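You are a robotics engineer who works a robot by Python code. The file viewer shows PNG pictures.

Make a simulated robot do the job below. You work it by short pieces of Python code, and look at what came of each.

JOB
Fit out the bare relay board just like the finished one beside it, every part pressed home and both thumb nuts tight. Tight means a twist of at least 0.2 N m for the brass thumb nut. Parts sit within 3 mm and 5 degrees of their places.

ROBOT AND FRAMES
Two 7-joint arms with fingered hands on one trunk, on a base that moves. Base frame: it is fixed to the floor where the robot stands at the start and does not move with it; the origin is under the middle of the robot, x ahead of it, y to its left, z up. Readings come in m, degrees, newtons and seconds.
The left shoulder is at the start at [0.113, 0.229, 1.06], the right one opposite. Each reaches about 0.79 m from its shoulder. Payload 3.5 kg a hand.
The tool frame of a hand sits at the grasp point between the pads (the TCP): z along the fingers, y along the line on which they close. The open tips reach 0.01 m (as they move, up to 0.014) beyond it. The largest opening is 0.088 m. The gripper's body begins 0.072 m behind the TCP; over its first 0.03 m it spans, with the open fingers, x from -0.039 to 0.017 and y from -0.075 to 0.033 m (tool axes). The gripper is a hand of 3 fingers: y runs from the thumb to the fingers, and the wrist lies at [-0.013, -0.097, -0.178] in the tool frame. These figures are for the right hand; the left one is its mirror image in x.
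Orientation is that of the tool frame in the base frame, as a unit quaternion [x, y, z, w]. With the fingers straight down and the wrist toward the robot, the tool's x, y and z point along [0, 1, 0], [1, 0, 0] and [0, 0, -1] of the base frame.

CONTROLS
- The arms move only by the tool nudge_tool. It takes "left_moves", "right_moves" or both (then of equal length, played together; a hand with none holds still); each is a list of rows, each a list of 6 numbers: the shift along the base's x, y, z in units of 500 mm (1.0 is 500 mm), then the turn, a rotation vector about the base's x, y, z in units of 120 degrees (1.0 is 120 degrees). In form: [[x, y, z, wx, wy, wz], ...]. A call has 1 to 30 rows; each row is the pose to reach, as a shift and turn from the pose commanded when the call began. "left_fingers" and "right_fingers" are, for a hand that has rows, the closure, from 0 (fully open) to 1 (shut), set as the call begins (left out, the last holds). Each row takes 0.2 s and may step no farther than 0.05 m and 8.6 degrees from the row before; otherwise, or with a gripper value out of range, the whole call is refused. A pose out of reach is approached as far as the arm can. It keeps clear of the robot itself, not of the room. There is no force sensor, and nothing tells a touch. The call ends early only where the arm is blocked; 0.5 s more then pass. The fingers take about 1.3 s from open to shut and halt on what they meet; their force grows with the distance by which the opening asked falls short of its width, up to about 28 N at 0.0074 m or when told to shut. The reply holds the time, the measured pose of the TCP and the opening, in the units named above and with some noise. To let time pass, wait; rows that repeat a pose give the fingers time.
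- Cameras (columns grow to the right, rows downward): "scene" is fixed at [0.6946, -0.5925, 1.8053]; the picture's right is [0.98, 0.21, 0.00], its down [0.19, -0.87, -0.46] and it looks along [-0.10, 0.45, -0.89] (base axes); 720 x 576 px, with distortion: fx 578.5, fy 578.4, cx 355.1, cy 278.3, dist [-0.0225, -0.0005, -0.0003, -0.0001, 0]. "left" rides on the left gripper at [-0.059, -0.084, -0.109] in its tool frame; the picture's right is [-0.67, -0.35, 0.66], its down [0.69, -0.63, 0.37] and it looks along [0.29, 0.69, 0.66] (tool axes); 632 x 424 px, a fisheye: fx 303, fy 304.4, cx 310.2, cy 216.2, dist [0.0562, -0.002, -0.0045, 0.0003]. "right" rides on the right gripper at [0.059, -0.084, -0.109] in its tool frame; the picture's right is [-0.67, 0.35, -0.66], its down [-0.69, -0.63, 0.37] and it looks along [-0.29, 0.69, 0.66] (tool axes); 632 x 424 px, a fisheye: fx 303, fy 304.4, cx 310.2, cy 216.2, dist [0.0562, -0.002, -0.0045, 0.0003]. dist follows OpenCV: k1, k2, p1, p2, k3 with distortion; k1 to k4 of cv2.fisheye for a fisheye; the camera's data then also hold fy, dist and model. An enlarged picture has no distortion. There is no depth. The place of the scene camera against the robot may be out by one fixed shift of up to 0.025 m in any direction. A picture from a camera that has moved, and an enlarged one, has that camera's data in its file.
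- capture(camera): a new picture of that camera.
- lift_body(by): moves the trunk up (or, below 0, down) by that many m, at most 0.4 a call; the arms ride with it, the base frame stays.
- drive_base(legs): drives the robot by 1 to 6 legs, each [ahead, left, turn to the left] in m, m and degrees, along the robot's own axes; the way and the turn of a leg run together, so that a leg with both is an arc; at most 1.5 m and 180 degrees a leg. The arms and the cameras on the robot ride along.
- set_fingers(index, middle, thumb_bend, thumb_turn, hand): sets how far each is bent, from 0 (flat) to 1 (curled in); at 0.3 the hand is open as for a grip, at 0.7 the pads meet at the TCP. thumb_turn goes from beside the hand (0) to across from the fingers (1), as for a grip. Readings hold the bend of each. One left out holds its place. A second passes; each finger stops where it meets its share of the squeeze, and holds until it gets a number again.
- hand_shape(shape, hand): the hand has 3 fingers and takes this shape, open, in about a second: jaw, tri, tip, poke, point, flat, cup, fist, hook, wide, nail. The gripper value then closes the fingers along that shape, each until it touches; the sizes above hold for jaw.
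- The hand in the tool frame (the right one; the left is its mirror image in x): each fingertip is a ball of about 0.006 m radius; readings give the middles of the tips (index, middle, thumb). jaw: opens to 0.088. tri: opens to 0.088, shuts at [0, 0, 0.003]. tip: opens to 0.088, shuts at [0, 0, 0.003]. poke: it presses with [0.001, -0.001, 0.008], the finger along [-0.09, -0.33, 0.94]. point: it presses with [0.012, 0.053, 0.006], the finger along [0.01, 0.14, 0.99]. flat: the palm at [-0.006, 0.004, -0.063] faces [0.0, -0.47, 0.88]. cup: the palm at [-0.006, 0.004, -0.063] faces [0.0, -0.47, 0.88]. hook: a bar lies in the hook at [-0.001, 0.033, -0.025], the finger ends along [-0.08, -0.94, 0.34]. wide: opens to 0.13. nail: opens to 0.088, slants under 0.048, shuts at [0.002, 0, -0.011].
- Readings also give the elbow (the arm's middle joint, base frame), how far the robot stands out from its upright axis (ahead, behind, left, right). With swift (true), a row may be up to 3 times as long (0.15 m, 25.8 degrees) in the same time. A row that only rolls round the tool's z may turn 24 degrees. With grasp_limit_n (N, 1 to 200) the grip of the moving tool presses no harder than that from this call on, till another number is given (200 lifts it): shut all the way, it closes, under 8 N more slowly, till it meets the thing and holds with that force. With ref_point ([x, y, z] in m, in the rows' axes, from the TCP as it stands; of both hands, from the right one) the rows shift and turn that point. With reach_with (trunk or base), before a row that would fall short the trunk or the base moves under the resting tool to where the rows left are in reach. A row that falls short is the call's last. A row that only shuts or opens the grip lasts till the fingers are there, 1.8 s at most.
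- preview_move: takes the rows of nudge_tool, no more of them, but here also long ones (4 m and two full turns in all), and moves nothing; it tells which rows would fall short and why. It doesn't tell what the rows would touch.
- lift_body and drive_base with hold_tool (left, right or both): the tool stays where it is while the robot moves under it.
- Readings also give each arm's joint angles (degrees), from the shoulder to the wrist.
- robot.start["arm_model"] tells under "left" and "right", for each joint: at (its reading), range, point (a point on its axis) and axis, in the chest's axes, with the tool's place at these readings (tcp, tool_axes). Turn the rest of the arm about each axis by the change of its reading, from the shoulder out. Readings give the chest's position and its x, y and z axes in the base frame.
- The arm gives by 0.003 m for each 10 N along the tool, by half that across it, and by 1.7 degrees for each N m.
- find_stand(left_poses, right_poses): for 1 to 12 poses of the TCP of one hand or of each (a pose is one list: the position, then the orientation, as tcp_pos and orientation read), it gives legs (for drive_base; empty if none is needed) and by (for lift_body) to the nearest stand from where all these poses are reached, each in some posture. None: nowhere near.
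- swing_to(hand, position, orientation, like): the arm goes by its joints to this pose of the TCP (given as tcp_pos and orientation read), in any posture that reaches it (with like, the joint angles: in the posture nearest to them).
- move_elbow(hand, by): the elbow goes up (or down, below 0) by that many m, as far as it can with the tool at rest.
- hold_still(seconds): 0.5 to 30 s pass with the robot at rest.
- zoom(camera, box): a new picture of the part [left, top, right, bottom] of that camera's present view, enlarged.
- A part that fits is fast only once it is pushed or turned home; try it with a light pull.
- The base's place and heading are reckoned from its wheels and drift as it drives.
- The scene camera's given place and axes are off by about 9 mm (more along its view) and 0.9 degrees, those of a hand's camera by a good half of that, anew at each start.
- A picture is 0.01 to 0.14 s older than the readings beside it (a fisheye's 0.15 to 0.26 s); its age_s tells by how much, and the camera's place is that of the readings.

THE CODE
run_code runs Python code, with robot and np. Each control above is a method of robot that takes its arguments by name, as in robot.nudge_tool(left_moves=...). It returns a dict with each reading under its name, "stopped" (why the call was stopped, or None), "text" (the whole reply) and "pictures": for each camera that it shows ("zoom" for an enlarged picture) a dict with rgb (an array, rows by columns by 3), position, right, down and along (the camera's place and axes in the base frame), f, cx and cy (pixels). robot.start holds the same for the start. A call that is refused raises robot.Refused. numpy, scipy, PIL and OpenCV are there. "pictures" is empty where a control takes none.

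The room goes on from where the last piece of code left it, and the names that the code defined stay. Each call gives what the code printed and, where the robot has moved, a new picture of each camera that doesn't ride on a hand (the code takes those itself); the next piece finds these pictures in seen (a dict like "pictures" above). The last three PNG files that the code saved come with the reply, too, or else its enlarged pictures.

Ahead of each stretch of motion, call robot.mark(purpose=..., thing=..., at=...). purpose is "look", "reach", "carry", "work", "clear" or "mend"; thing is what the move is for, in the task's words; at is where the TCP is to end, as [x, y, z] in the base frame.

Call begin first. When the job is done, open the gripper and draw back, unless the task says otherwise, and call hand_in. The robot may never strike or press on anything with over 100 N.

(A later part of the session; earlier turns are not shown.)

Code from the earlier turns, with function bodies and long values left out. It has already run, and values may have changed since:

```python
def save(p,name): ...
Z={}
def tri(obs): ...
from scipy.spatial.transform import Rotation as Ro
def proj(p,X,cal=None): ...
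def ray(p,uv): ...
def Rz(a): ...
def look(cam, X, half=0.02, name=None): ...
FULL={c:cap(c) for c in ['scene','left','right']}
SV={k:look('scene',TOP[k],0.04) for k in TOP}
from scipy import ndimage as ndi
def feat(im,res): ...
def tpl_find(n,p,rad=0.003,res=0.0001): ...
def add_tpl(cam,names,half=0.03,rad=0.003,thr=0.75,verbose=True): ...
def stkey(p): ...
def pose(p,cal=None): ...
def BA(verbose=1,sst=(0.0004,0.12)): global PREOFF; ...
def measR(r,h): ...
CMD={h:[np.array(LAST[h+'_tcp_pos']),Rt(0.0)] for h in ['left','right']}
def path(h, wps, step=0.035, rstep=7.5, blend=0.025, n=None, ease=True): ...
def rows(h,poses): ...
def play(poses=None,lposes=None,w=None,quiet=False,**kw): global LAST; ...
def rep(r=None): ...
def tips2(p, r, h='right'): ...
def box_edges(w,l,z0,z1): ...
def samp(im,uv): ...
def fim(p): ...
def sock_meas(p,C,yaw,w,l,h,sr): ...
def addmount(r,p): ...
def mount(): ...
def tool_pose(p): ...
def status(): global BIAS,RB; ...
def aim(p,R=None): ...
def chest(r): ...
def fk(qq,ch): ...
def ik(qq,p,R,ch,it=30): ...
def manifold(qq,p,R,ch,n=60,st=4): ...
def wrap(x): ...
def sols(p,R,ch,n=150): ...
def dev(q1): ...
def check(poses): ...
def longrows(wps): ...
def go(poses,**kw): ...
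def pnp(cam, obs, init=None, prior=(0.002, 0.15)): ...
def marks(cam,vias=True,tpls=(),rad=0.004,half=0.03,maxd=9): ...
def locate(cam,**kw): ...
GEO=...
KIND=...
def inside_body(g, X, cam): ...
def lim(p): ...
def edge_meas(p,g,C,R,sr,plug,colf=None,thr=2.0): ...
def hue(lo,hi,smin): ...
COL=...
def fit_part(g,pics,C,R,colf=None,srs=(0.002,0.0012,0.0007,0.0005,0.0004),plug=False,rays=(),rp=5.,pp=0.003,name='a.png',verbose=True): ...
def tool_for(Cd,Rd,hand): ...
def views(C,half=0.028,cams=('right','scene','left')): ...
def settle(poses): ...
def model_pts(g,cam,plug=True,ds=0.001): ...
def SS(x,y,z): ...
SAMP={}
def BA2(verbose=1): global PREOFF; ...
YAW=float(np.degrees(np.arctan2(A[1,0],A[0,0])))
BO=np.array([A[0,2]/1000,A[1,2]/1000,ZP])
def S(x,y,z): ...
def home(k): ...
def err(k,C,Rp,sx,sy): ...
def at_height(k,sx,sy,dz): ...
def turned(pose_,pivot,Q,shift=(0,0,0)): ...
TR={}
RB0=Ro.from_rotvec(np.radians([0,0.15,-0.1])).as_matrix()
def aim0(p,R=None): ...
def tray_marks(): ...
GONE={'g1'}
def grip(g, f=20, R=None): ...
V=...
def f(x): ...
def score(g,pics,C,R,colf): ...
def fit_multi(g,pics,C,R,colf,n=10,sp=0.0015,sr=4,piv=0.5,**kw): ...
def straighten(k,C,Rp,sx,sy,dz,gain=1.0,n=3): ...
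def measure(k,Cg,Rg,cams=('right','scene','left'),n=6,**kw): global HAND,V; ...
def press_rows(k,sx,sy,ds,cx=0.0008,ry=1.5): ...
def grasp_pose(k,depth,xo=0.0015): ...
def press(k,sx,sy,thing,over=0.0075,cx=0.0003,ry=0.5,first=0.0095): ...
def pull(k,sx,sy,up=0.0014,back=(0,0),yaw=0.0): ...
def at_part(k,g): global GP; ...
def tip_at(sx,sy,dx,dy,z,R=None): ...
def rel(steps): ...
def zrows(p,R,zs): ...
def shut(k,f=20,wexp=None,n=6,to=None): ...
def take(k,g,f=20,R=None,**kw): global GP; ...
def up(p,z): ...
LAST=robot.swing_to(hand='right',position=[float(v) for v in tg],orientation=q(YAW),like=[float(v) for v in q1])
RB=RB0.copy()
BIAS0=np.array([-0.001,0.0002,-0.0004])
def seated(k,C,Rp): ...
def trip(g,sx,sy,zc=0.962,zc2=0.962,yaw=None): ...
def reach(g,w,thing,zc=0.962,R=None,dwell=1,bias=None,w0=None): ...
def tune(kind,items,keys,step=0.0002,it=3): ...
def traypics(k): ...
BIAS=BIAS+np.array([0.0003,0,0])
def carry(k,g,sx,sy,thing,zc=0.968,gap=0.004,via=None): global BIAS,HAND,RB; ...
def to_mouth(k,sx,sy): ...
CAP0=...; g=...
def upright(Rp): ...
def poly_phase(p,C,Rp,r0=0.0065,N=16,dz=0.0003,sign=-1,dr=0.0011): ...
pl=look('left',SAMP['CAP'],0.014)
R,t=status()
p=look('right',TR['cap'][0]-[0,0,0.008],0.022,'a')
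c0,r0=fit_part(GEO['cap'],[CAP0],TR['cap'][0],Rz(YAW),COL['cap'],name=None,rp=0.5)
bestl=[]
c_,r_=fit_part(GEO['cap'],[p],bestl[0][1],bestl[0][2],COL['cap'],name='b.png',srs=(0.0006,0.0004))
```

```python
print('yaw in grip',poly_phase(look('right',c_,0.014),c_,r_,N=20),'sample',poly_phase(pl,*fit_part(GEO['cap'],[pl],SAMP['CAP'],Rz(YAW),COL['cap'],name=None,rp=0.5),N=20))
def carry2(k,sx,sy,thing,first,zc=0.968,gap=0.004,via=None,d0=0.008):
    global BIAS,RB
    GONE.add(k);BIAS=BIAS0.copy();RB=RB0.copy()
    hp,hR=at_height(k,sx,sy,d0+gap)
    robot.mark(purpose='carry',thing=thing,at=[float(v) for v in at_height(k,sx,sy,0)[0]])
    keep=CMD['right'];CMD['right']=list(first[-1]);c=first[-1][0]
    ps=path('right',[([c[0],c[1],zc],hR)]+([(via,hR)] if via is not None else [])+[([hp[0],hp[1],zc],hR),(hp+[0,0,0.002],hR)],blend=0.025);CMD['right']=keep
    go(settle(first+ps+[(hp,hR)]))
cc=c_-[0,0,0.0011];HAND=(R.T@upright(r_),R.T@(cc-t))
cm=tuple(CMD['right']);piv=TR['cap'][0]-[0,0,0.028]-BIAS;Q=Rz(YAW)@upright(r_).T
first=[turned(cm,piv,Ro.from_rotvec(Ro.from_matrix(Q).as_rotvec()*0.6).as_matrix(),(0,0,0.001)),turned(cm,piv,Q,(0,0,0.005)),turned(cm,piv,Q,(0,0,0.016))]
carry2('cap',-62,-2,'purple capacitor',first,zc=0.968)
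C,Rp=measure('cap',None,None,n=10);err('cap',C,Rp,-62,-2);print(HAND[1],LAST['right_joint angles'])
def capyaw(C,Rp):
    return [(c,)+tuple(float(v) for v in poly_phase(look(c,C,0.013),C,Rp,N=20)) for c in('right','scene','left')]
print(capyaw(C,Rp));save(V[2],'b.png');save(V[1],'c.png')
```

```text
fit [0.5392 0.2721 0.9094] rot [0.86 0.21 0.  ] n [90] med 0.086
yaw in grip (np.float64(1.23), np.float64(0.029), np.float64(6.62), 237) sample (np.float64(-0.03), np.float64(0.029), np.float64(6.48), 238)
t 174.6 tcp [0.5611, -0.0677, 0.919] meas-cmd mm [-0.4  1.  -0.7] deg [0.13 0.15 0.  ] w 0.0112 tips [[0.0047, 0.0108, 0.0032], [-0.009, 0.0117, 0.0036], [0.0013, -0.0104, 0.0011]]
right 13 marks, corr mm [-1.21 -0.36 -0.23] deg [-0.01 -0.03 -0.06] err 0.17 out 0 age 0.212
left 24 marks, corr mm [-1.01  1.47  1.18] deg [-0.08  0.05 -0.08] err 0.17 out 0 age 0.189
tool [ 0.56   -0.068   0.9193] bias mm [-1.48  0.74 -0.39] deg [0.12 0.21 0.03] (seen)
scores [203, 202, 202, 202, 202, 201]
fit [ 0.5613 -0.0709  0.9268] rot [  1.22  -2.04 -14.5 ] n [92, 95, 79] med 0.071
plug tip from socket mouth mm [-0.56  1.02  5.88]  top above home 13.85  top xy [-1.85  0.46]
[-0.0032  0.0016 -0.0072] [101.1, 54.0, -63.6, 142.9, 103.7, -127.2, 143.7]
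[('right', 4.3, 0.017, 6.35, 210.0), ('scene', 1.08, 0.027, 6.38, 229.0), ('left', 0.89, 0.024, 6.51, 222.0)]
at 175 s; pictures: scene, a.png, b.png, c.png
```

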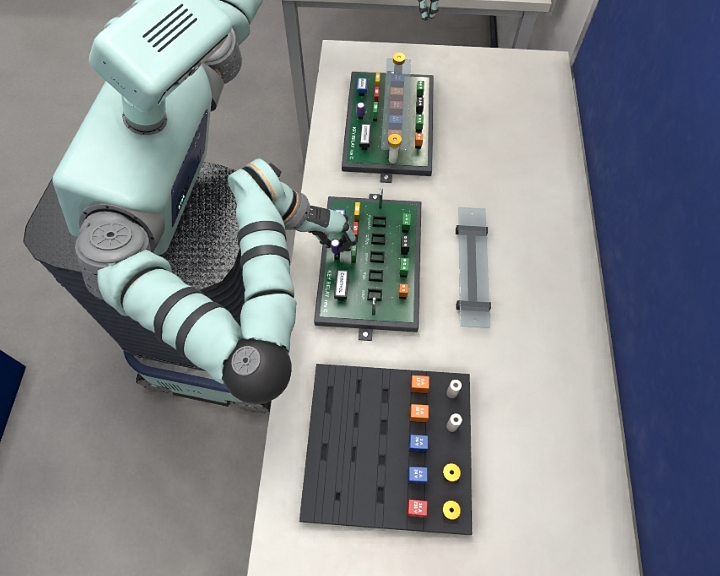

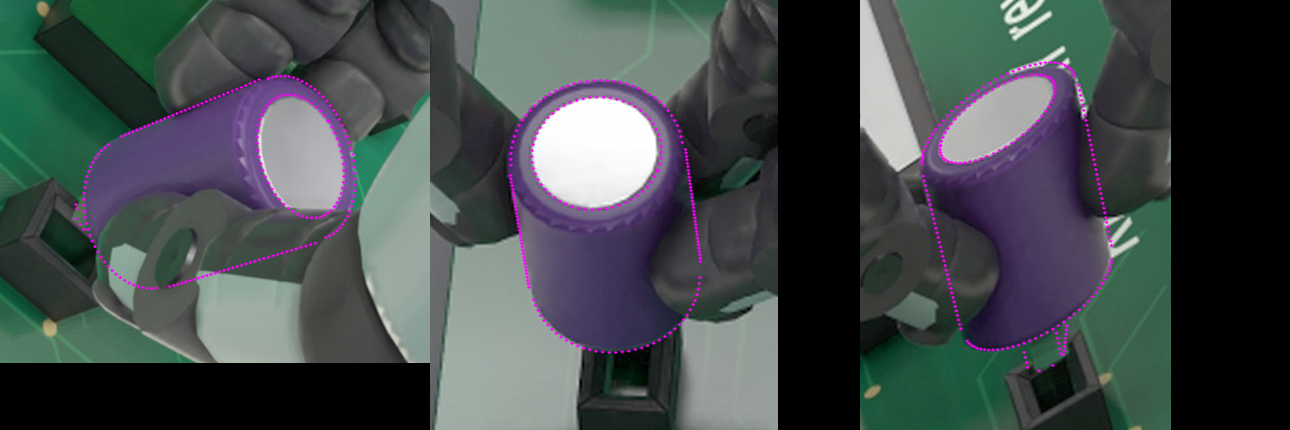

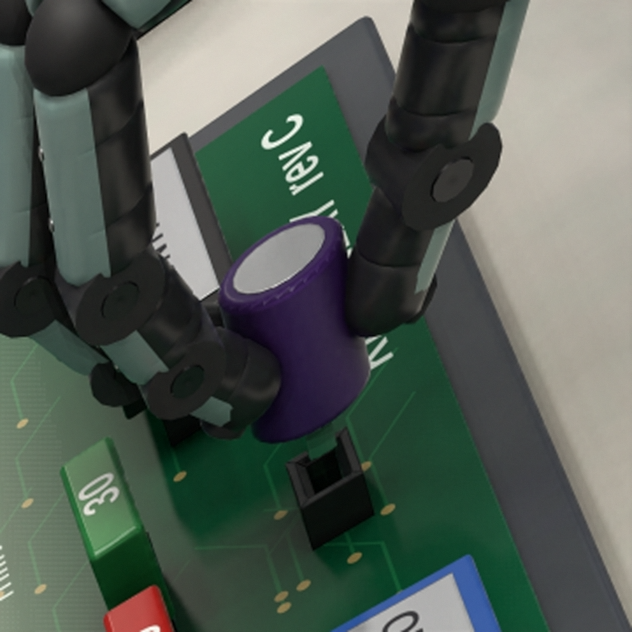

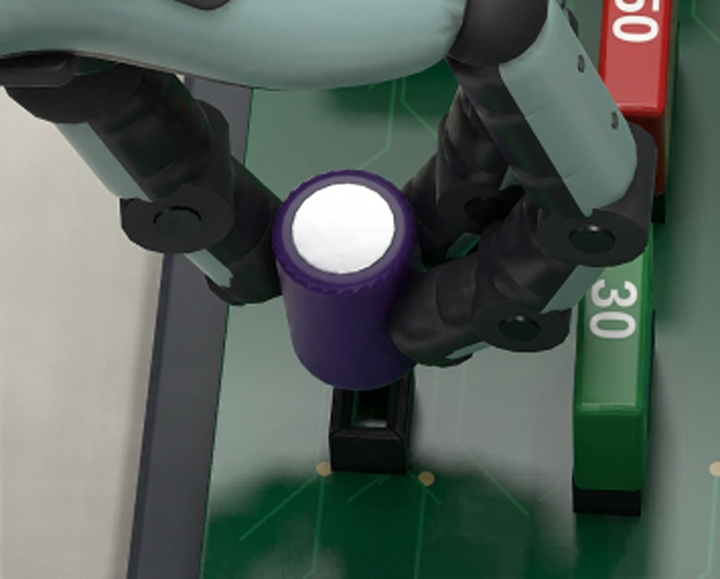

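```python
Rp=upright(Rp)@Rz(1.0);R,t=tool_pose(FULL['right']);HAND=(R.T@Rp,R.T@(C-t))
def on_toolx(p,uv,x):
    o,d=ray(p,uv);o=R.T@(o-t);d=R.T@d;return o+d*(x-o[0])/d[0]
J={'mid_dip':on_toolx(V[1],(520,325),-0.0175),'mid_pip':on_toolx(V[1],(590,237),-0.021),'idx_dip':on_toolx(V[2],(188,380),0.0135),'idx_pip':on_toolx(V[2],(120,299),0.017),'idx_nail':on_toolx(V[2],(222,436),0.005),'th_ip':on_toolx(V[2],(452,178),0.008)}
for k,v in J.items(): print(k,np.round(v*1000,1))
for d in(0.006,0.003,0,-0.0018):
    tp_,tR=tool_for(S(-62,-2,home('cap')+d),Rz(YAW),HAND)
    out=[]
    for k,r in(('mid_dip',7.5),('idx_dip',7.5),('idx_nail',0)):
        w=Rz(-YAW)@(tp_+tR@J[k]-BO)*1000;out.append((k,np.round(w,1),round(np.hypot(max(0,-35.5-w[0]),max(0,w[2]-30))-r,1)))
    print(d,out)
print(check([at_height('cap',-62,-2,d) for d in(0.01,0.005,0,-0.008)]))
```

```text
mid_dip [-17.5  24.8  -7.9]
mid_pip [-21.   36.6 -33.7]
idx_dip [13.5 17.8 -7.1]
idx_pip [ 17.   25.1 -28.4]
idx_nail [ 5.  13.8 11.5]
th_ip [  8.  -20.5 -12.2]
0.006 [('mid_dip', array([-39.3, -16.6,  43.7]), np.float64(6.7)), ('idx_dip', array([-45.7,  14.5,  41.2]), np.float64(7.7)), ('idx_nail', array([-48.6,   5.3,  22.7]), np.float64(13.1))]
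0.003 [('mid_dip', array([-39.3, -16.6,  40.7]), np.float64(3.8)), ('idx_dip', array([-45.7,  14.5,  38.2]), np.float64(5.6)), ('idx_nail', array([-48.6,   5.3,  19.7]), np.float64(13.1))]
0 [('mid_dip', array([-39.3, -16.6,  37.7]), np.float64(1.0)), ('idx_dip', array([-45.7,  14.5,  35.2]), np.float64(4.0)), ('idx_nail', array([-48.6,   5.3,  16.7]), np.float64(13.1))]
-0.0018 [('mid_dip', array([-39.3, -16.6,  35.9]), np.float64(-0.5)), ('idx_dip', array([-45.7,  14.5,  33.4]), np.float64(3.3)), ('idx_nail', array([-48.6,   5.3,  14.9]), np.float64(13.1))]
every row is in reach
at 175 s; pictures: scene
```

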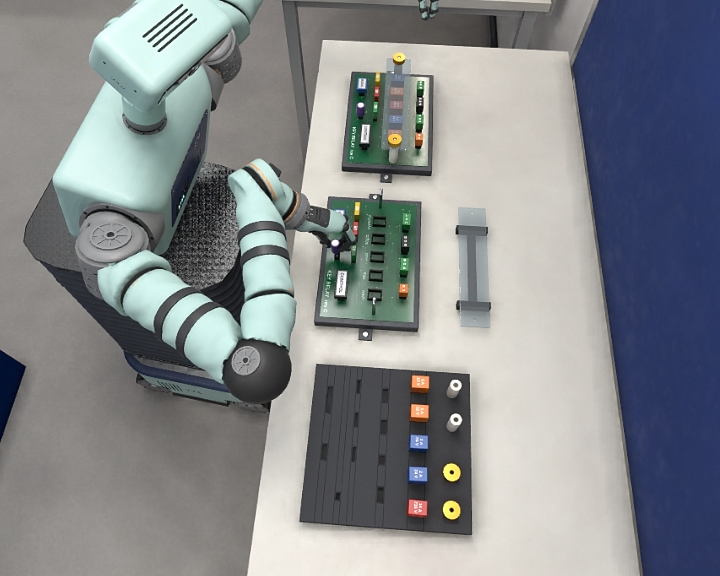

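```python
robot.mark(purpose='work',thing='purple capacitor',at=[float(v) for v in at_height('cap',-62,-2,0)[0]])
go(settle([at_height('cap',-62,-2,d) for d in(0.011,0.0085,0.006,0.003,0.0005)]))
H0=HAND
C,Rp=measure('cap',S(-62,-2,home('cap')+0.005),Rz(YAW),n=10);Rp=upright(Rp);err('cap',C,Rp,-62,-2);print(HAND[1],LAST['right_joint angles'])
print(capyaw(C,Rp));save(V[2],'b.png');save(V[1],'c.png')
```

```text
t 176.1 tcp [0.5633, -0.0684, 0.91] meas-cmd mm [0.1 0.6 3.6] deg [-0.19 -0.36  0.2 ] w 0.0116 tips [[0.0044, 0.0099, 0.0032], [-0.0097, 0.011, 0.0024], [0.0019, -0.0112, 0.0036]]
right 13 marks, corr mm [-0.86  0.31 -1.01] deg [ 0.02 -0.02 -0.04] err 0.19 out 0 age 0.213
left 24 marks, corr mm [-0.49  0.93  0.65] deg [-0.05 -0.   -0.08] err 0.18 out 0 age 0.189
tool [ 0.5614 -0.0681  0.9102] bias mm [-1.76  0.95  3.8 ] deg [-0.08 -0.3   0.11] (seen)
scores [225, 224, 224, 224, 223, 223]
fit [ 0.5615 -0.0695  0.9189] rot [-4.17 -1.86 15.  ] n [82, 107, 89] med 0.053
plug tip from socket mouth mm [ 0.01 -0.46 -1.97]  top above home 5.93  top xy [-1.4   1.84]
[-0.0017  0.0006 -0.0086] [101.0, 53.2, -65.3, 141.3, 104.1, -127.3, 143.6]
[('right', -1.83, 0.023, 6.32, 203.0), ('scene', -2.51, 0.023, 6.44, 236.0), ('left', -1.95, 0.024, 6.52, 224.0)]
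at 176 s; pictures: scene, a.png, b.png, c.png
```

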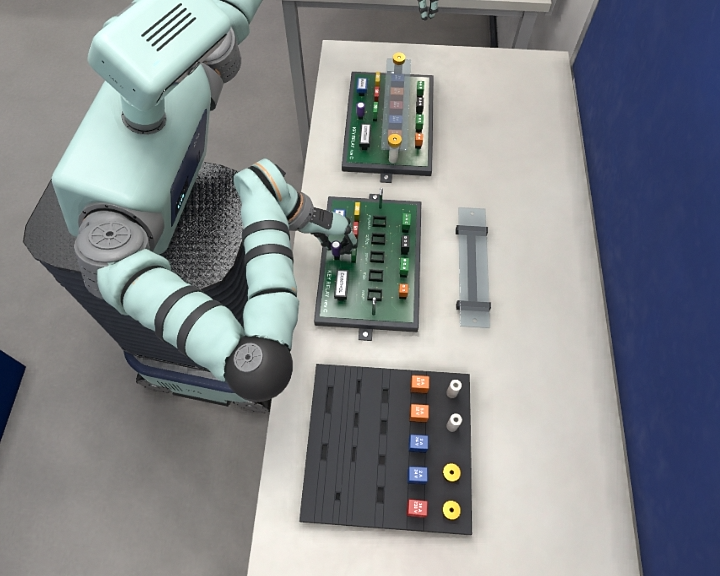

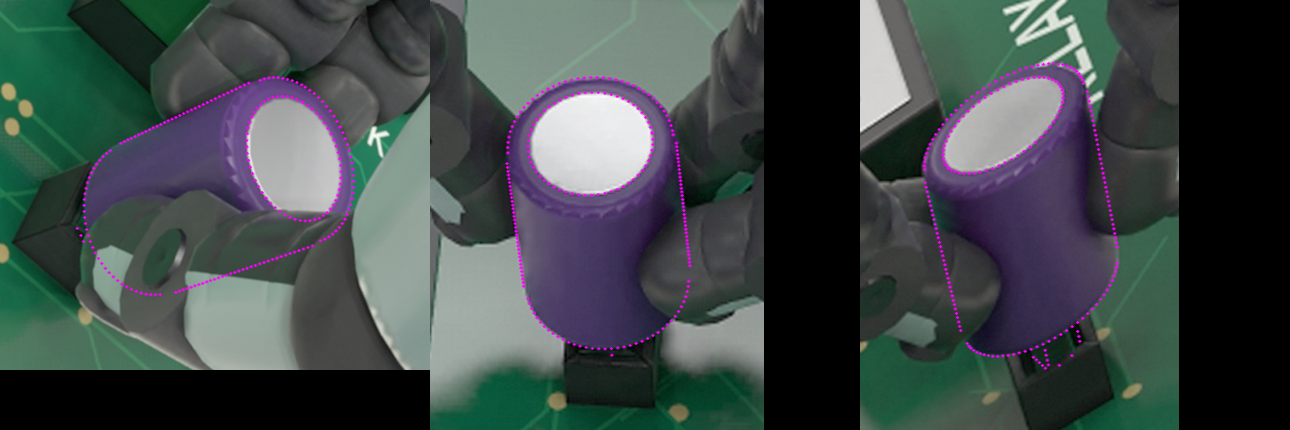

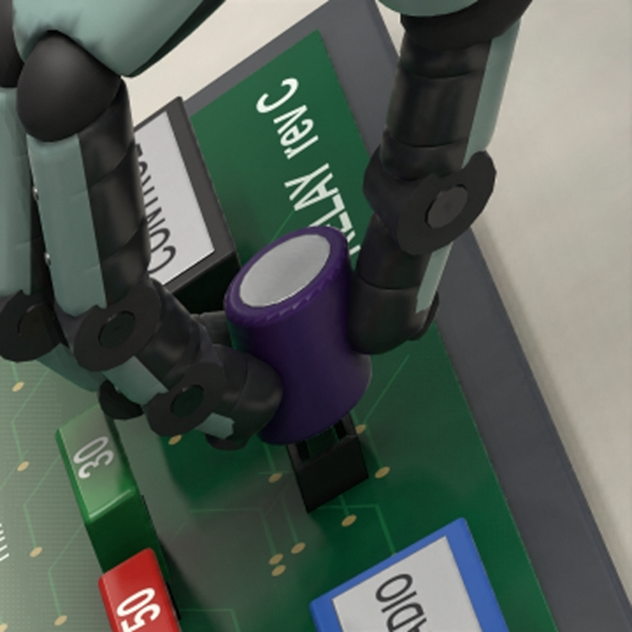

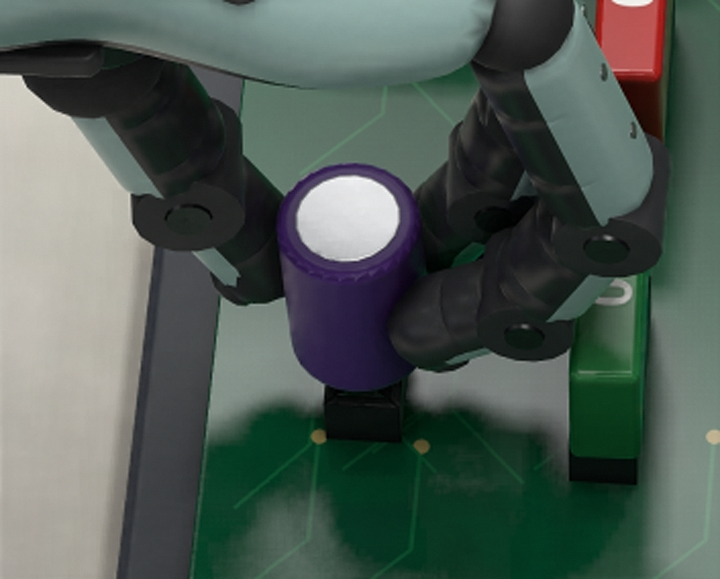

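```python
Rp2=Rp@Rz(-2.6)
go(settle(straighten('cap',C,Rp2,-62,-2,0.0035,1.1,n=4)),w=0,grasp_limit_n=16)
C,Rp=measure('cap',S(-62,-2,home('cap')+0.003),Rz(YAW),n=12);Rp=upright(Rp);err('cap',C,Rp,-62,-2);print(HAND[1],np.degrees(Ro.from_matrix(Rz(-YAW)@Rp).as_rotvec()))
print(capyaw(C,Rp));save(V[2],'b.png');save(V[1],'c.png')
```

```text
t 177.7 tcp [0.5647, -0.0695, 0.9075] meas-cmd mm [0.3 0.8 4.4] deg [ 0.   -0.15 -0.15] w 0.0108 tips [[0.0044, 0.0099, 0.0032], [-0.0097, 0.011, 0.0024], [0.0029, -0.0111, 0.0028]]
right 13 marks, corr mm [-0.66  0.03  0.19] deg [-0.03 -0.06  0.12] err 0.25 out 0 age 0.226
left 23 marks, corr mm [-0.46  0.92  0.43] deg [-0.05 -0.01 -0.07] err 0.13 out 0 age 0.169
tool [ 0.5626 -0.07    0.9083] bias mm [-1.78  0.33  5.2 ] deg [-0.01 -0.25 -0.11] (seen)
scores [200, 199, 198, 198, 197, 196]
fit [ 0.5633 -0.0728  0.9162] rot [ 2.02 -0.54 -5.94] n [84, 92, 94] med 0.106
plug tip from socket mouth mm [ 0.36 -0.53 -4.71]  top above home 3.26  top xy [-0.02 -1.71]
[-0.0026  0.0005 -0.008 ] [ 1.9899 -0.6398  0.    ]
[('right', -1.38, 0.03, 6.52, 173.0), ('scene', -1.66, 0.02, 6.39, 233.0), ('left', -1.12, 0.02, 6.52, 221.0)]
at 178 s; pictures: scene, a.png, b.png, c.png
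```

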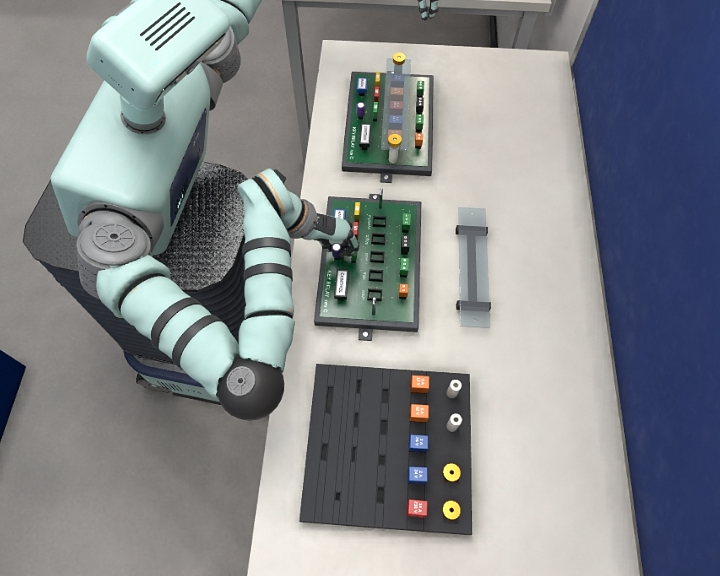

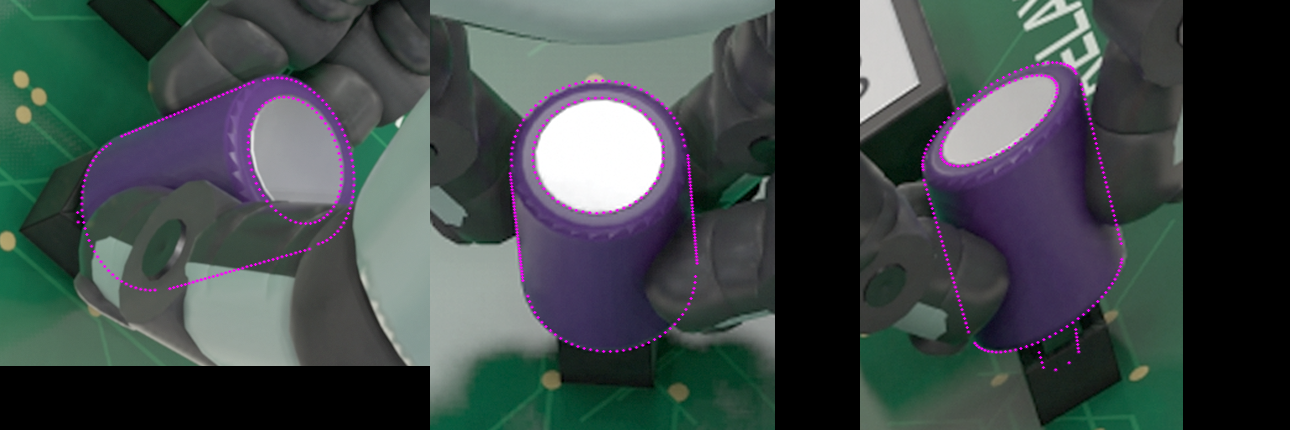

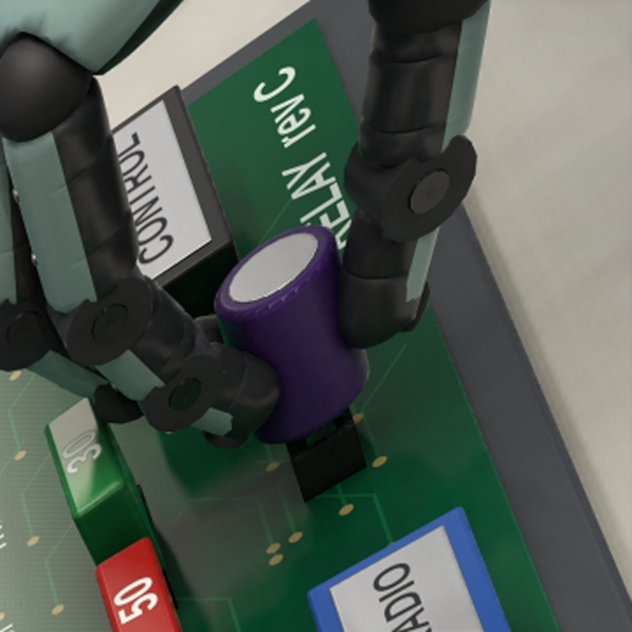

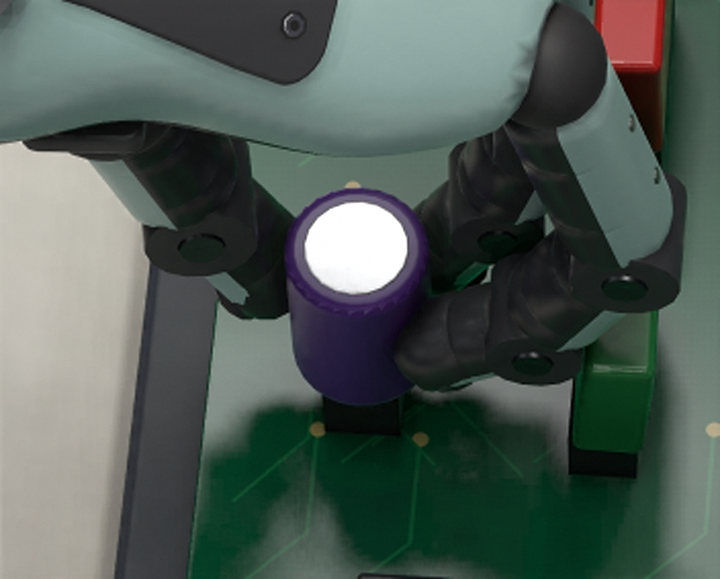

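```python
go(settle(rel([(0,0.9,-1.2),(0,1.3,-2.8),(0,1.3,-4.3)])))
C,Rp=measure('cap',S(-62,-2,home('cap')+0.0005),Rz(YAW),n=10);Rp=upright(Rp);err('cap',C,Rp,-62,-2);print(HAND[1],np.degrees(Ro.from_matrix(Rz(-YAW)@Rp).as_rotvec()))
print(capyaw(C,Rp));save(V[2],'b.png');save(V[1],'c.png')
```

```text
t 178.7 tcp [0.5637, -0.0689, 0.9037] meas-cmd mm [-0.5  0.2  4.9] deg [ 0.03 -0.47 -0.16] w 0.0096 tips [[0.0044, 0.0099, 0.0032], [-0.0097, 0.011, 0.0024], [0.0017, -0.011, 0.0035]]
right 13 marks, corr mm [ 0.36  1.44 -1.21] deg [-0.   -0.03  0.01] err 0.22 out 0 age 0.241
left 22 marks, corr mm [-0.31  0.82  0.76] deg [-0.04  0.01 -0.07] err 0.16 out 0 age 0.184
tool [ 0.5625 -0.0691  0.9044] bias mm [-1.74 -0.07  5.58] deg [-0.07 -0.33 -0.12] (seen)
scores [220, 220, 219, 218, 216, 216]
fit [ 0.5632 -0.0714  0.913 ] rot [-0.26  0.11  9.21] n [85, 96, 90] med 0.057
plug tip from socket mouth mm [-0.   -0.46 -7.89]  top above home 0.11  top xy [ 0.05 -0.3 ]
[-0.0021  0.0006 -0.0087] [-0.2708  0.0852  0.    ]
[('right', -0.83, 0.017, 6.31, 207.0), ('scene', -0.46, 0.024, 6.4, 232.0), ('left', 0.01, 0.023, 6.49, 222.0)]
at 179 s; pictures: scene, a.png, b.png, c.png
```

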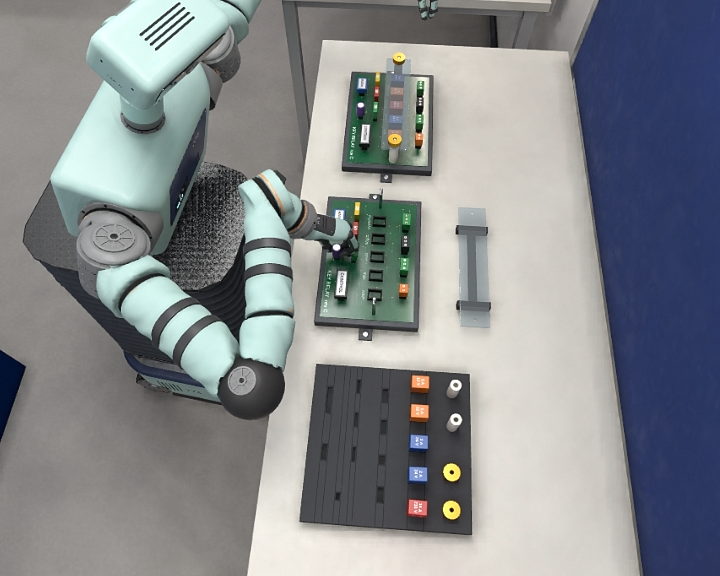

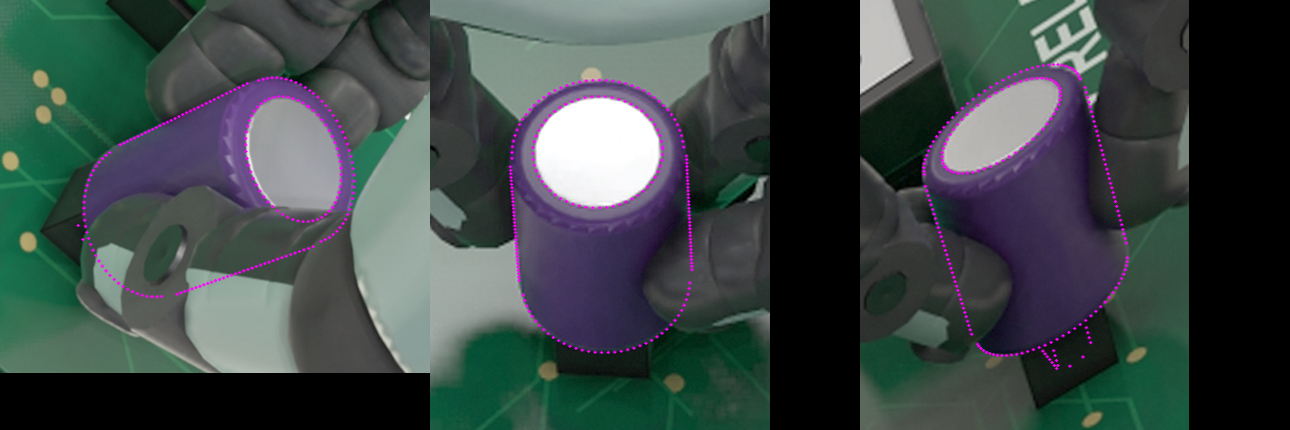

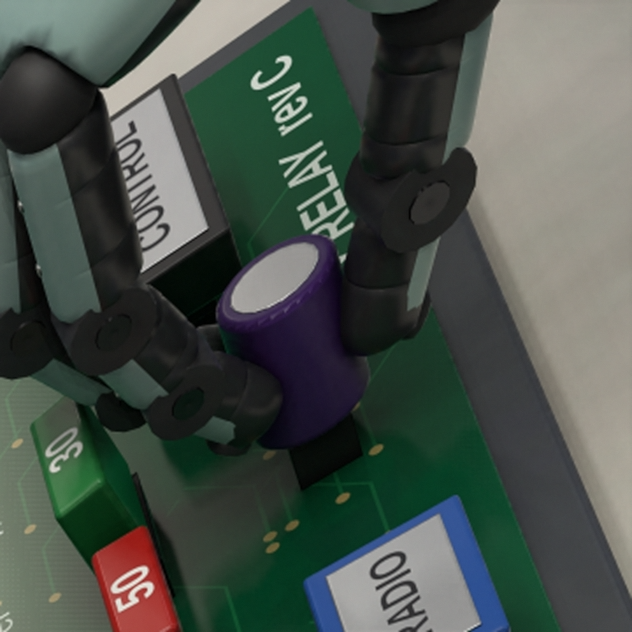

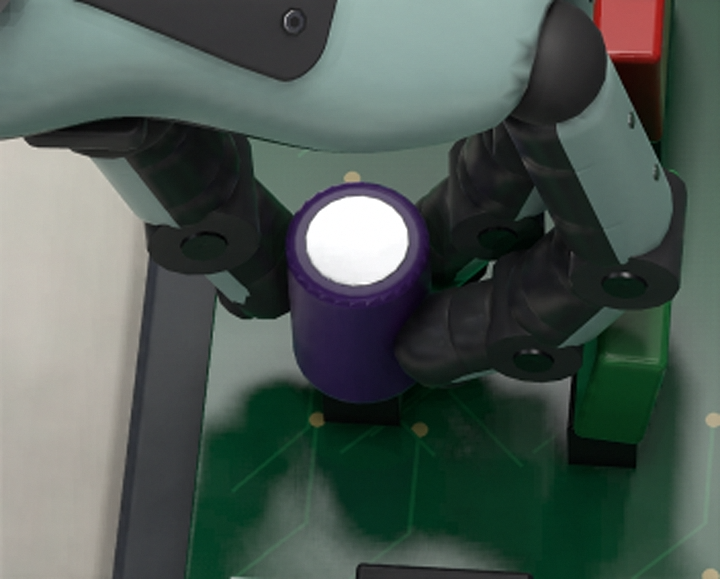

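```python
ok=pull('cap',-62,-2)
c,Rc=CMD['right']
robot.mark(purpose='clear',thing='purple capacitor',at=[float(c[0]),float(c[1]),float(c[2]+0.032)])
go(settle([(c+[0,0,0.002],Rc),(c+[0,0,0.006],Rc),(c+[0,0,0.016],Rc),(c+[0,0,0.028],Rc),(c+[0,0,0.032],Rc)]),w=0.0175)
locate('right');locate('left',half=0.06);status()
def inspect_part(k,sx,sy,cams=('right','scene','left'),n=10,name='a.png',guess=None):
    G=GEO[KIND[k]];Cg=S(sx,sy,home(k));vs=views(Cg-[0,0,G['h']/2],max(0.028,G.get('l',0)*0.75),cams)
    Rg=Rz(YAW)
    if guess is not None:
        Rg=Rz(YAW)@Ro.from_rotvec(np.radians(guess)).as_matrix();Cg=Cg-[0,0,G['h']]+Rg@[0,0,G['h']]
    c_,r_=fit_multi(G,vs,Cg,Rg,COL[k],n=n,name=name);err(k,c_,r_,sx,sy);return c_,r_,vs
Cf,Rf,vs=inspect_part('f30',-31,0,n=14,guess=[0,4,0]);save(vs[1],'c.png')
cc,rc,_=inspect_part('cap',-62,-2,name='b.png');print(capyaw(cc,upright(rc)))
```

```text
t 179.6 tcp [0.5643, -0.0695, 0.9058] meas-cmd mm [ 0.1 -0.4 -0.9] deg [-0.1   0.09  0.01] w 0.0093 tips [[0.0044, 0.0099, 0.0032], [-0.0098, 0.0111, 0.0032], [0.0017, -0.011, 0.0035]]
right 13 marks, corr mm [ 0.31 -0.07 -1.33] deg [ 0.1   0.1  -0.05] err 0.25 out 0 age 0.239
left 22 marks, corr mm [0.17 0.21 0.91] deg [ 0.04  0.05 -0.14] err 0.16 out 0 age 0.182
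tool [ 0.5628 -0.0691  0.9056] bias mm [-1.46 -0.09 -1.03] deg [-0.12  0.25 -0.07] (seen)
scores [217, 216, 214]
fit [ 0.5633 -0.0716  0.913 ] rot [0.21 0.17 9.39] n [77, 94, 88] med 0.055
plug tip from socket mouth mm [-0.02 -0.39 -7.95]  top above home 0.05  top xy [ 0.08 -0.51]
HOLDS
t 181.1 tcp [0.5644, -0.0698, 0.9379] meas-cmd mm [ 0.2 -0.7 -0.8] deg [-0.18  0.16  0.01] w 0.0178 tips [[0.0043, 0.0137, 0.0032], [-0.0089, 0.0149, 0.003], [-0.0004, -0.0148, 0.0029]]
right 15 marks, corr mm [-0.06  0.82 -0.92] deg [ 0.03 -0.07 -0.04] err 0.25 out 0 age 0.236
left 24 marks, corr mm [-0.47  0.63  0.67] deg [-0.04  0.02 -0.14] err 0.22 out 0 age 0.179
tool [ 0.5632 -0.0694  0.9384] bias mm [-1.05 -0.36 -0.23] deg [-0.12  0.2  -0.1 ] (seen)
scores [222, 221, 217, 216, 216, 215]
fit [ 0.596  -0.0651  0.9078] rot [0.54 4.94 0.  ] n [109, 88, 107] med 0.084
plug tip from socket mouth mm [-0.22  0.02 -8.05]  top above home -0.16  top xy [ 2.28 -0.25]
scores [192, 192, 192, 192, 191, 191]
fit [ 0.5631 -0.0719  0.9132] rot [ 0.66 -0.01  8.52] n [64, 89, 88] med 0.058
plug tip from socket mouth mm [-0.17 -0.4  -7.77]  top above home 0.23  top xy [-0.14 -0.79]
[('right', 1.18, 0.031, 6.65, 138.0), ('scene', -0.19, 0.027, 6.4, 237.0), ('left', 0.98, 0.033, 6.49, 223.0)]
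at 181 s; pictures: scene, a.png, c.png, b.png
```

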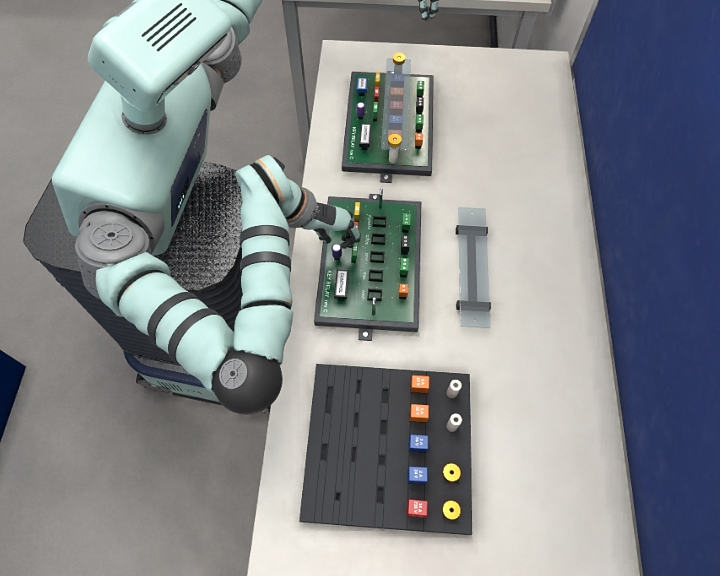

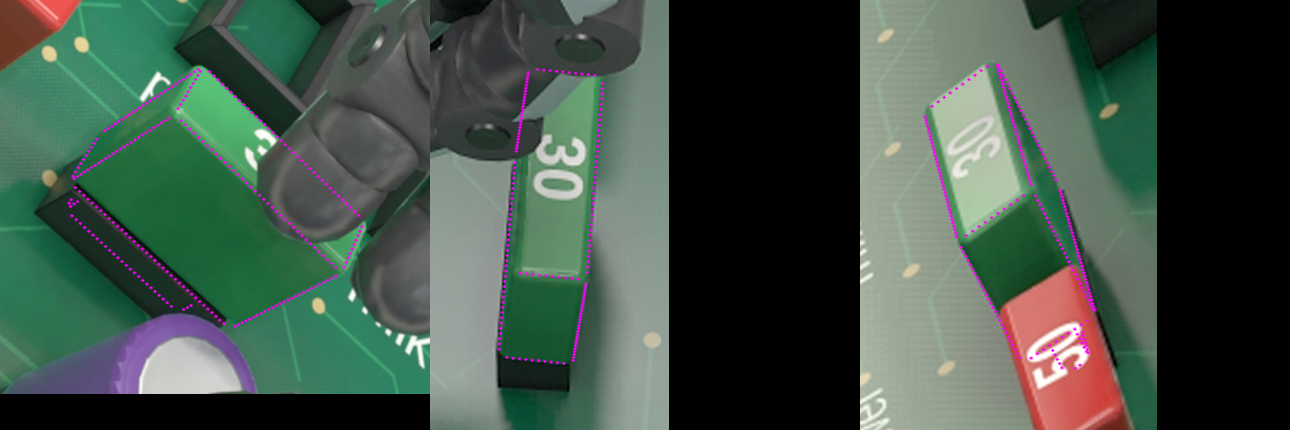

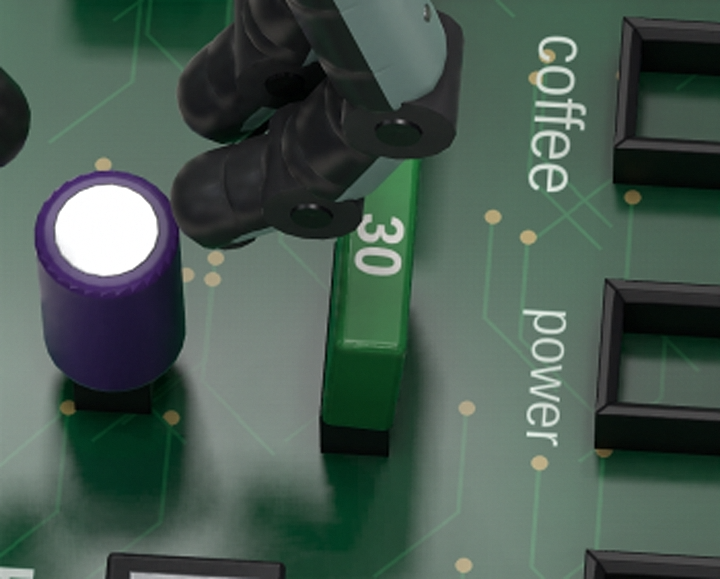

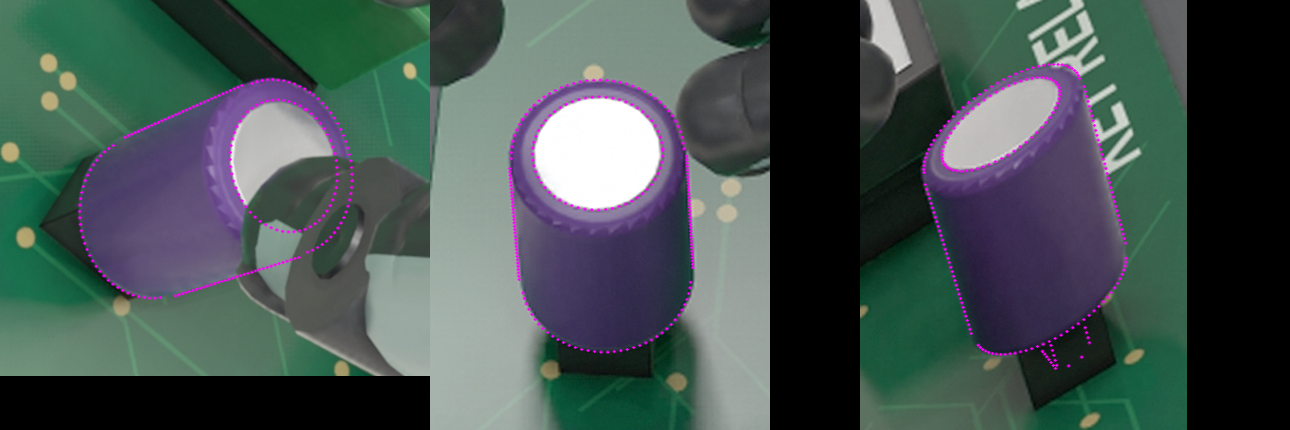

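```python
BIAS=np.array([-0.001,-0.0002,-0.0003]);RB=RB0.copy()
def poke_at(sx,sy,dx,dy,z):
    return aim(S(sx,sy,z+0.011)+Rz(YAW)@np.array([dx,dy-0.0015,0]))
robot.mark(purpose='mend',thing='green 30 fuse, pushed askew',at=[float(v) for v in poke_at(-31,0,-0.0047,0,home('f30'))[0]])
LAST=robot.hand_shape(shape='poke',hand='right');rep()
zt=Cf[2]+0.0003
go(settle(path('right',[poke_at(-31,0,-0.0045,0,zt+0.004)],step=0.012)+[poke_at(-31,0,-0.0045,0,zt+0.001)]))
locate('right');locate('left',half=0.06);R,t=status();print('ball',Rz(-YAW)@(t+R@np.array(LAST['right_fingertips'][0])-Cf)*1000)
look('left',Cf,0.025,'a');look('right',Cf,0.025,'b');
```

```text
t 182.7 tcp [0.5642, -0.0698, 0.9377] meas-cmd mm [-0.  -0.7 -1. ] deg [-0.18  0.16  0.01] w 0.0 tips [[0.0008, 0.0127, 0.0058], [-0.008, -0.0022, -0.0365], [0.0277, 0.0346, -0.0262]]
t 184.6 tcp [0.5908, -0.0677, 0.9203] meas-cmd mm [ 0.4 -0.7 -0.1] deg [-0.25  0.22  0.  ] w 0.0 tips [[-0.0001, 0.009, 0.0043], [-0.009, -0.0024, -0.0396], [0.0282, 0.0343, -0.0259]]
right 18 marks, corr mm [-1.54  1.53 -0.19] deg [0.1 0.  0. ] err 0.18 out 0 age 0.229
left 22 marks, corr mm [-0.35  0.59  0.82] deg [-0.01  0.01 -0.14] err 0.17 out 0 age 0.171
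tool [ 0.5896 -0.0677  0.9203] bias mm [-0.81 -0.7  -0.04] deg [-0.15  0.22  0.03] (seen)
ball [ 2.3358 -1.8594  8.2467]
at 185 s; pictures: scene, a.png, b.png
```

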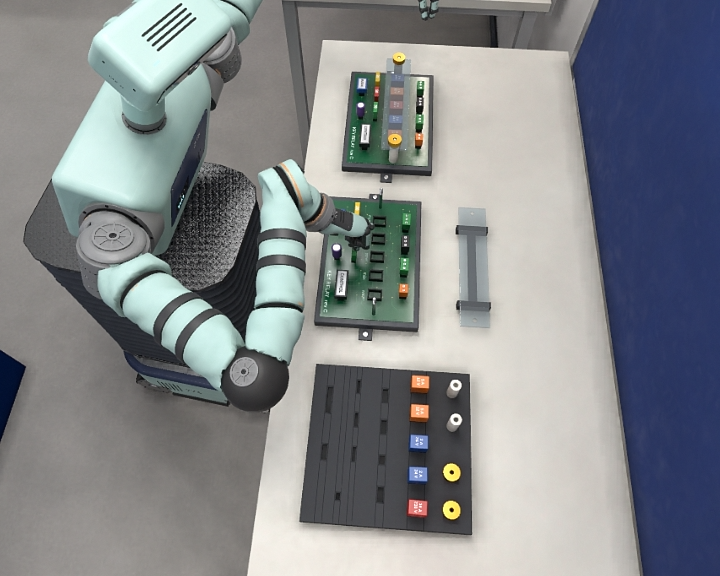

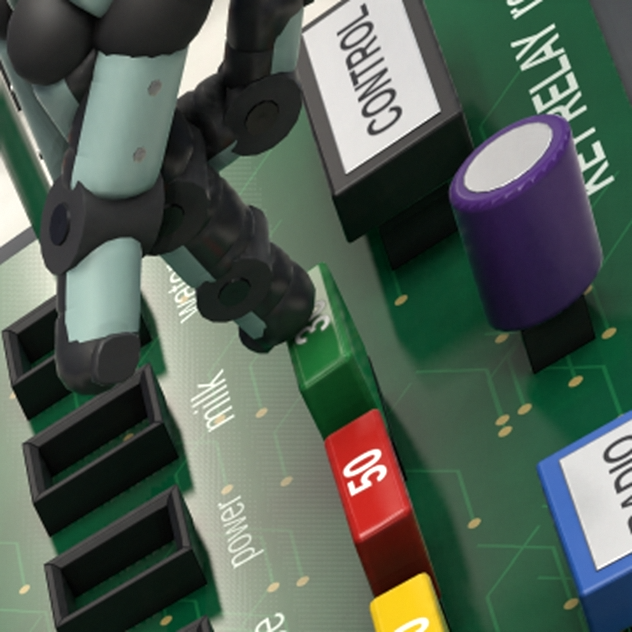

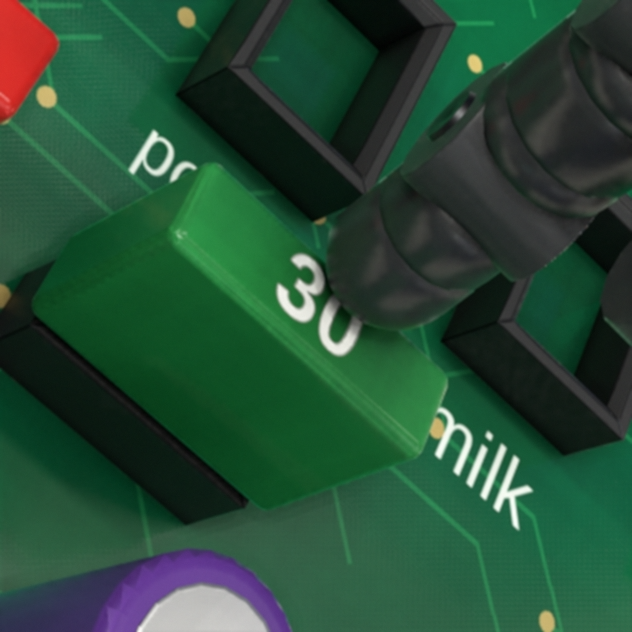

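```python
print(LAST['right_bend'])
look('left',t+[0.01,0.01,0.03],0.055,'a');look('scene',t+[0.01,0,0.02],0.05,'b');look('right',t+[0.01,0.01,0.025],0.05,'c');
```

```text
[0.63, 0.93, 0.0, 0.08]
at 185 s; pictures: a.png, b.png, c.png
```

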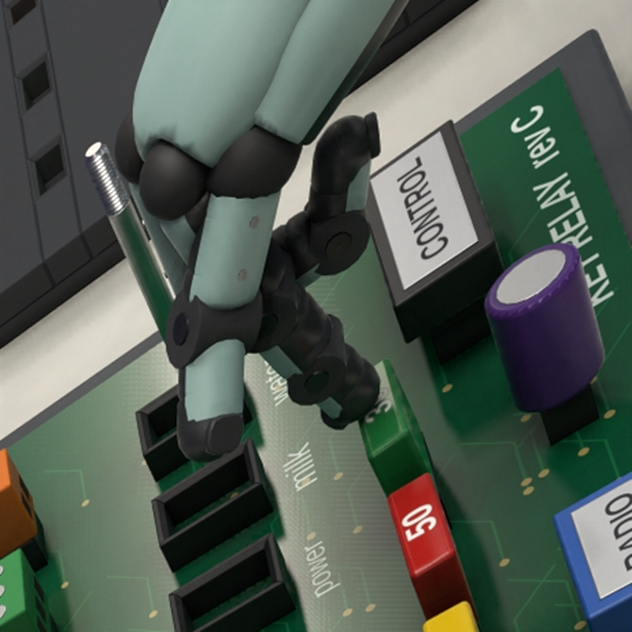

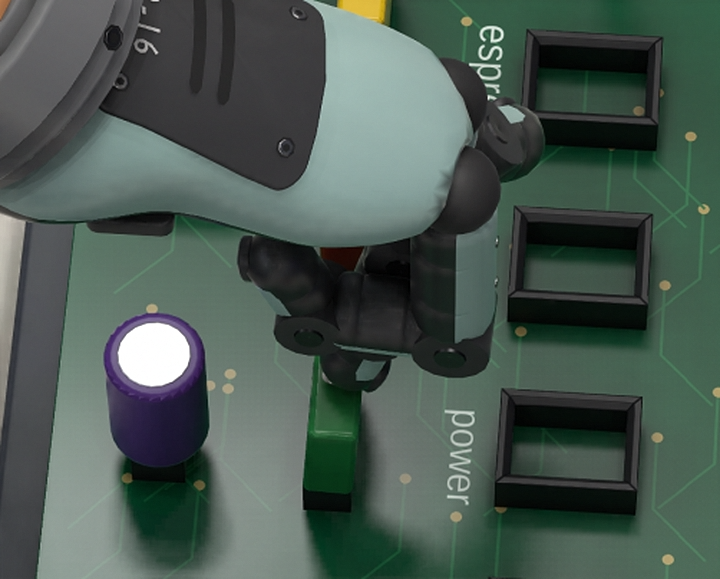

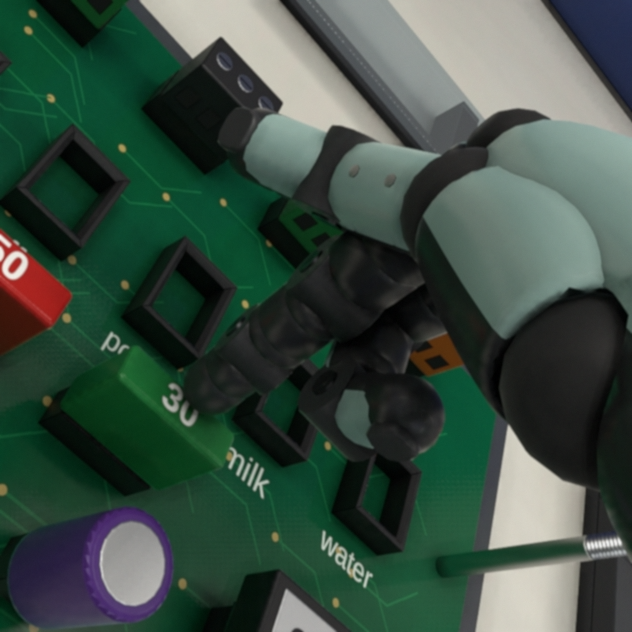

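```python
N_,e=tri([(Z['a'],(341,427)),(Z['b'],(368,386))]);print(Rz(-YAW)@(N_-Cf)*1000,e,R.T@(N_-t))
off=Rz(-YAW)@(N_-Cf)*1000
dx=-float(np.clip(off[0],5,9));dz=float(np.clip(off[2],0.8,2.5))
go(settle(rel([(dx*0.6,1.2,0.3),(dx,1.8,0),(dx,1.8,-dz-1.0),(dx-0.5,1.8,-dz-2.5)])))
locate('right');locate('left',half=0.06);R,t=status()
Cf,Rf,vs=inspect_part('f30',-31,0,n=14,guess=[0,2,0]);save(vs[2],'b.png');print('ball',Rz(-YAW)@(t+R@np.array(LAST['right_fingertips'][0])-Cf)*1000,LAST['right_bend'])
```

```text
[ 5.8567 -2.618  -1.1953] [np.float64(1.2), np.float64(1.2)] [-0.0008  0.0125  0.0137]
t 186.3 tcp [0.5853, -0.0671, 0.9201] meas-cmd mm [ 1.4 -1.1  3. ] deg [-0.23 -0.11 -0.16] w 0.0 tips [[0.0008, 0.0066, 0.0055], [-0.009, -0.0024, -0.0396], [0.0282, 0.0343, -0.0259]]
right 17 marks, corr mm [-0.5   1.24 -0.58] deg [0.07 0.03 0.04] err 1.4 out 2 age 0.241
left 23 marks, corr mm [-1.46  2.   -0.04] deg [ 0.03  0.04 -0.12] err 0.25 out 0 age 0.172
tool [ 0.5867 -0.0661  0.92  ] bias mm [ 2.79 -0.12  2.97] deg [-0.14 -0.12  0.02] (read)
scores [105, 102, 102, 99, 97, 96]
fit [ 0.5915 -0.0644  0.9082] rot [-1.04  1.53 -0.47] n [77, 46, 16] med 0.052
plug tip from socket mouth mm [-2.89  0.46 -7.74]  top above home 0.24  top xy [-2.11  0.98]
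ball [ 1.6428 -0.2866  6.3973] [0.65, 0.93, 0.0, 0.08]
at 187 s; pictures: scene, a.png, b.png
```

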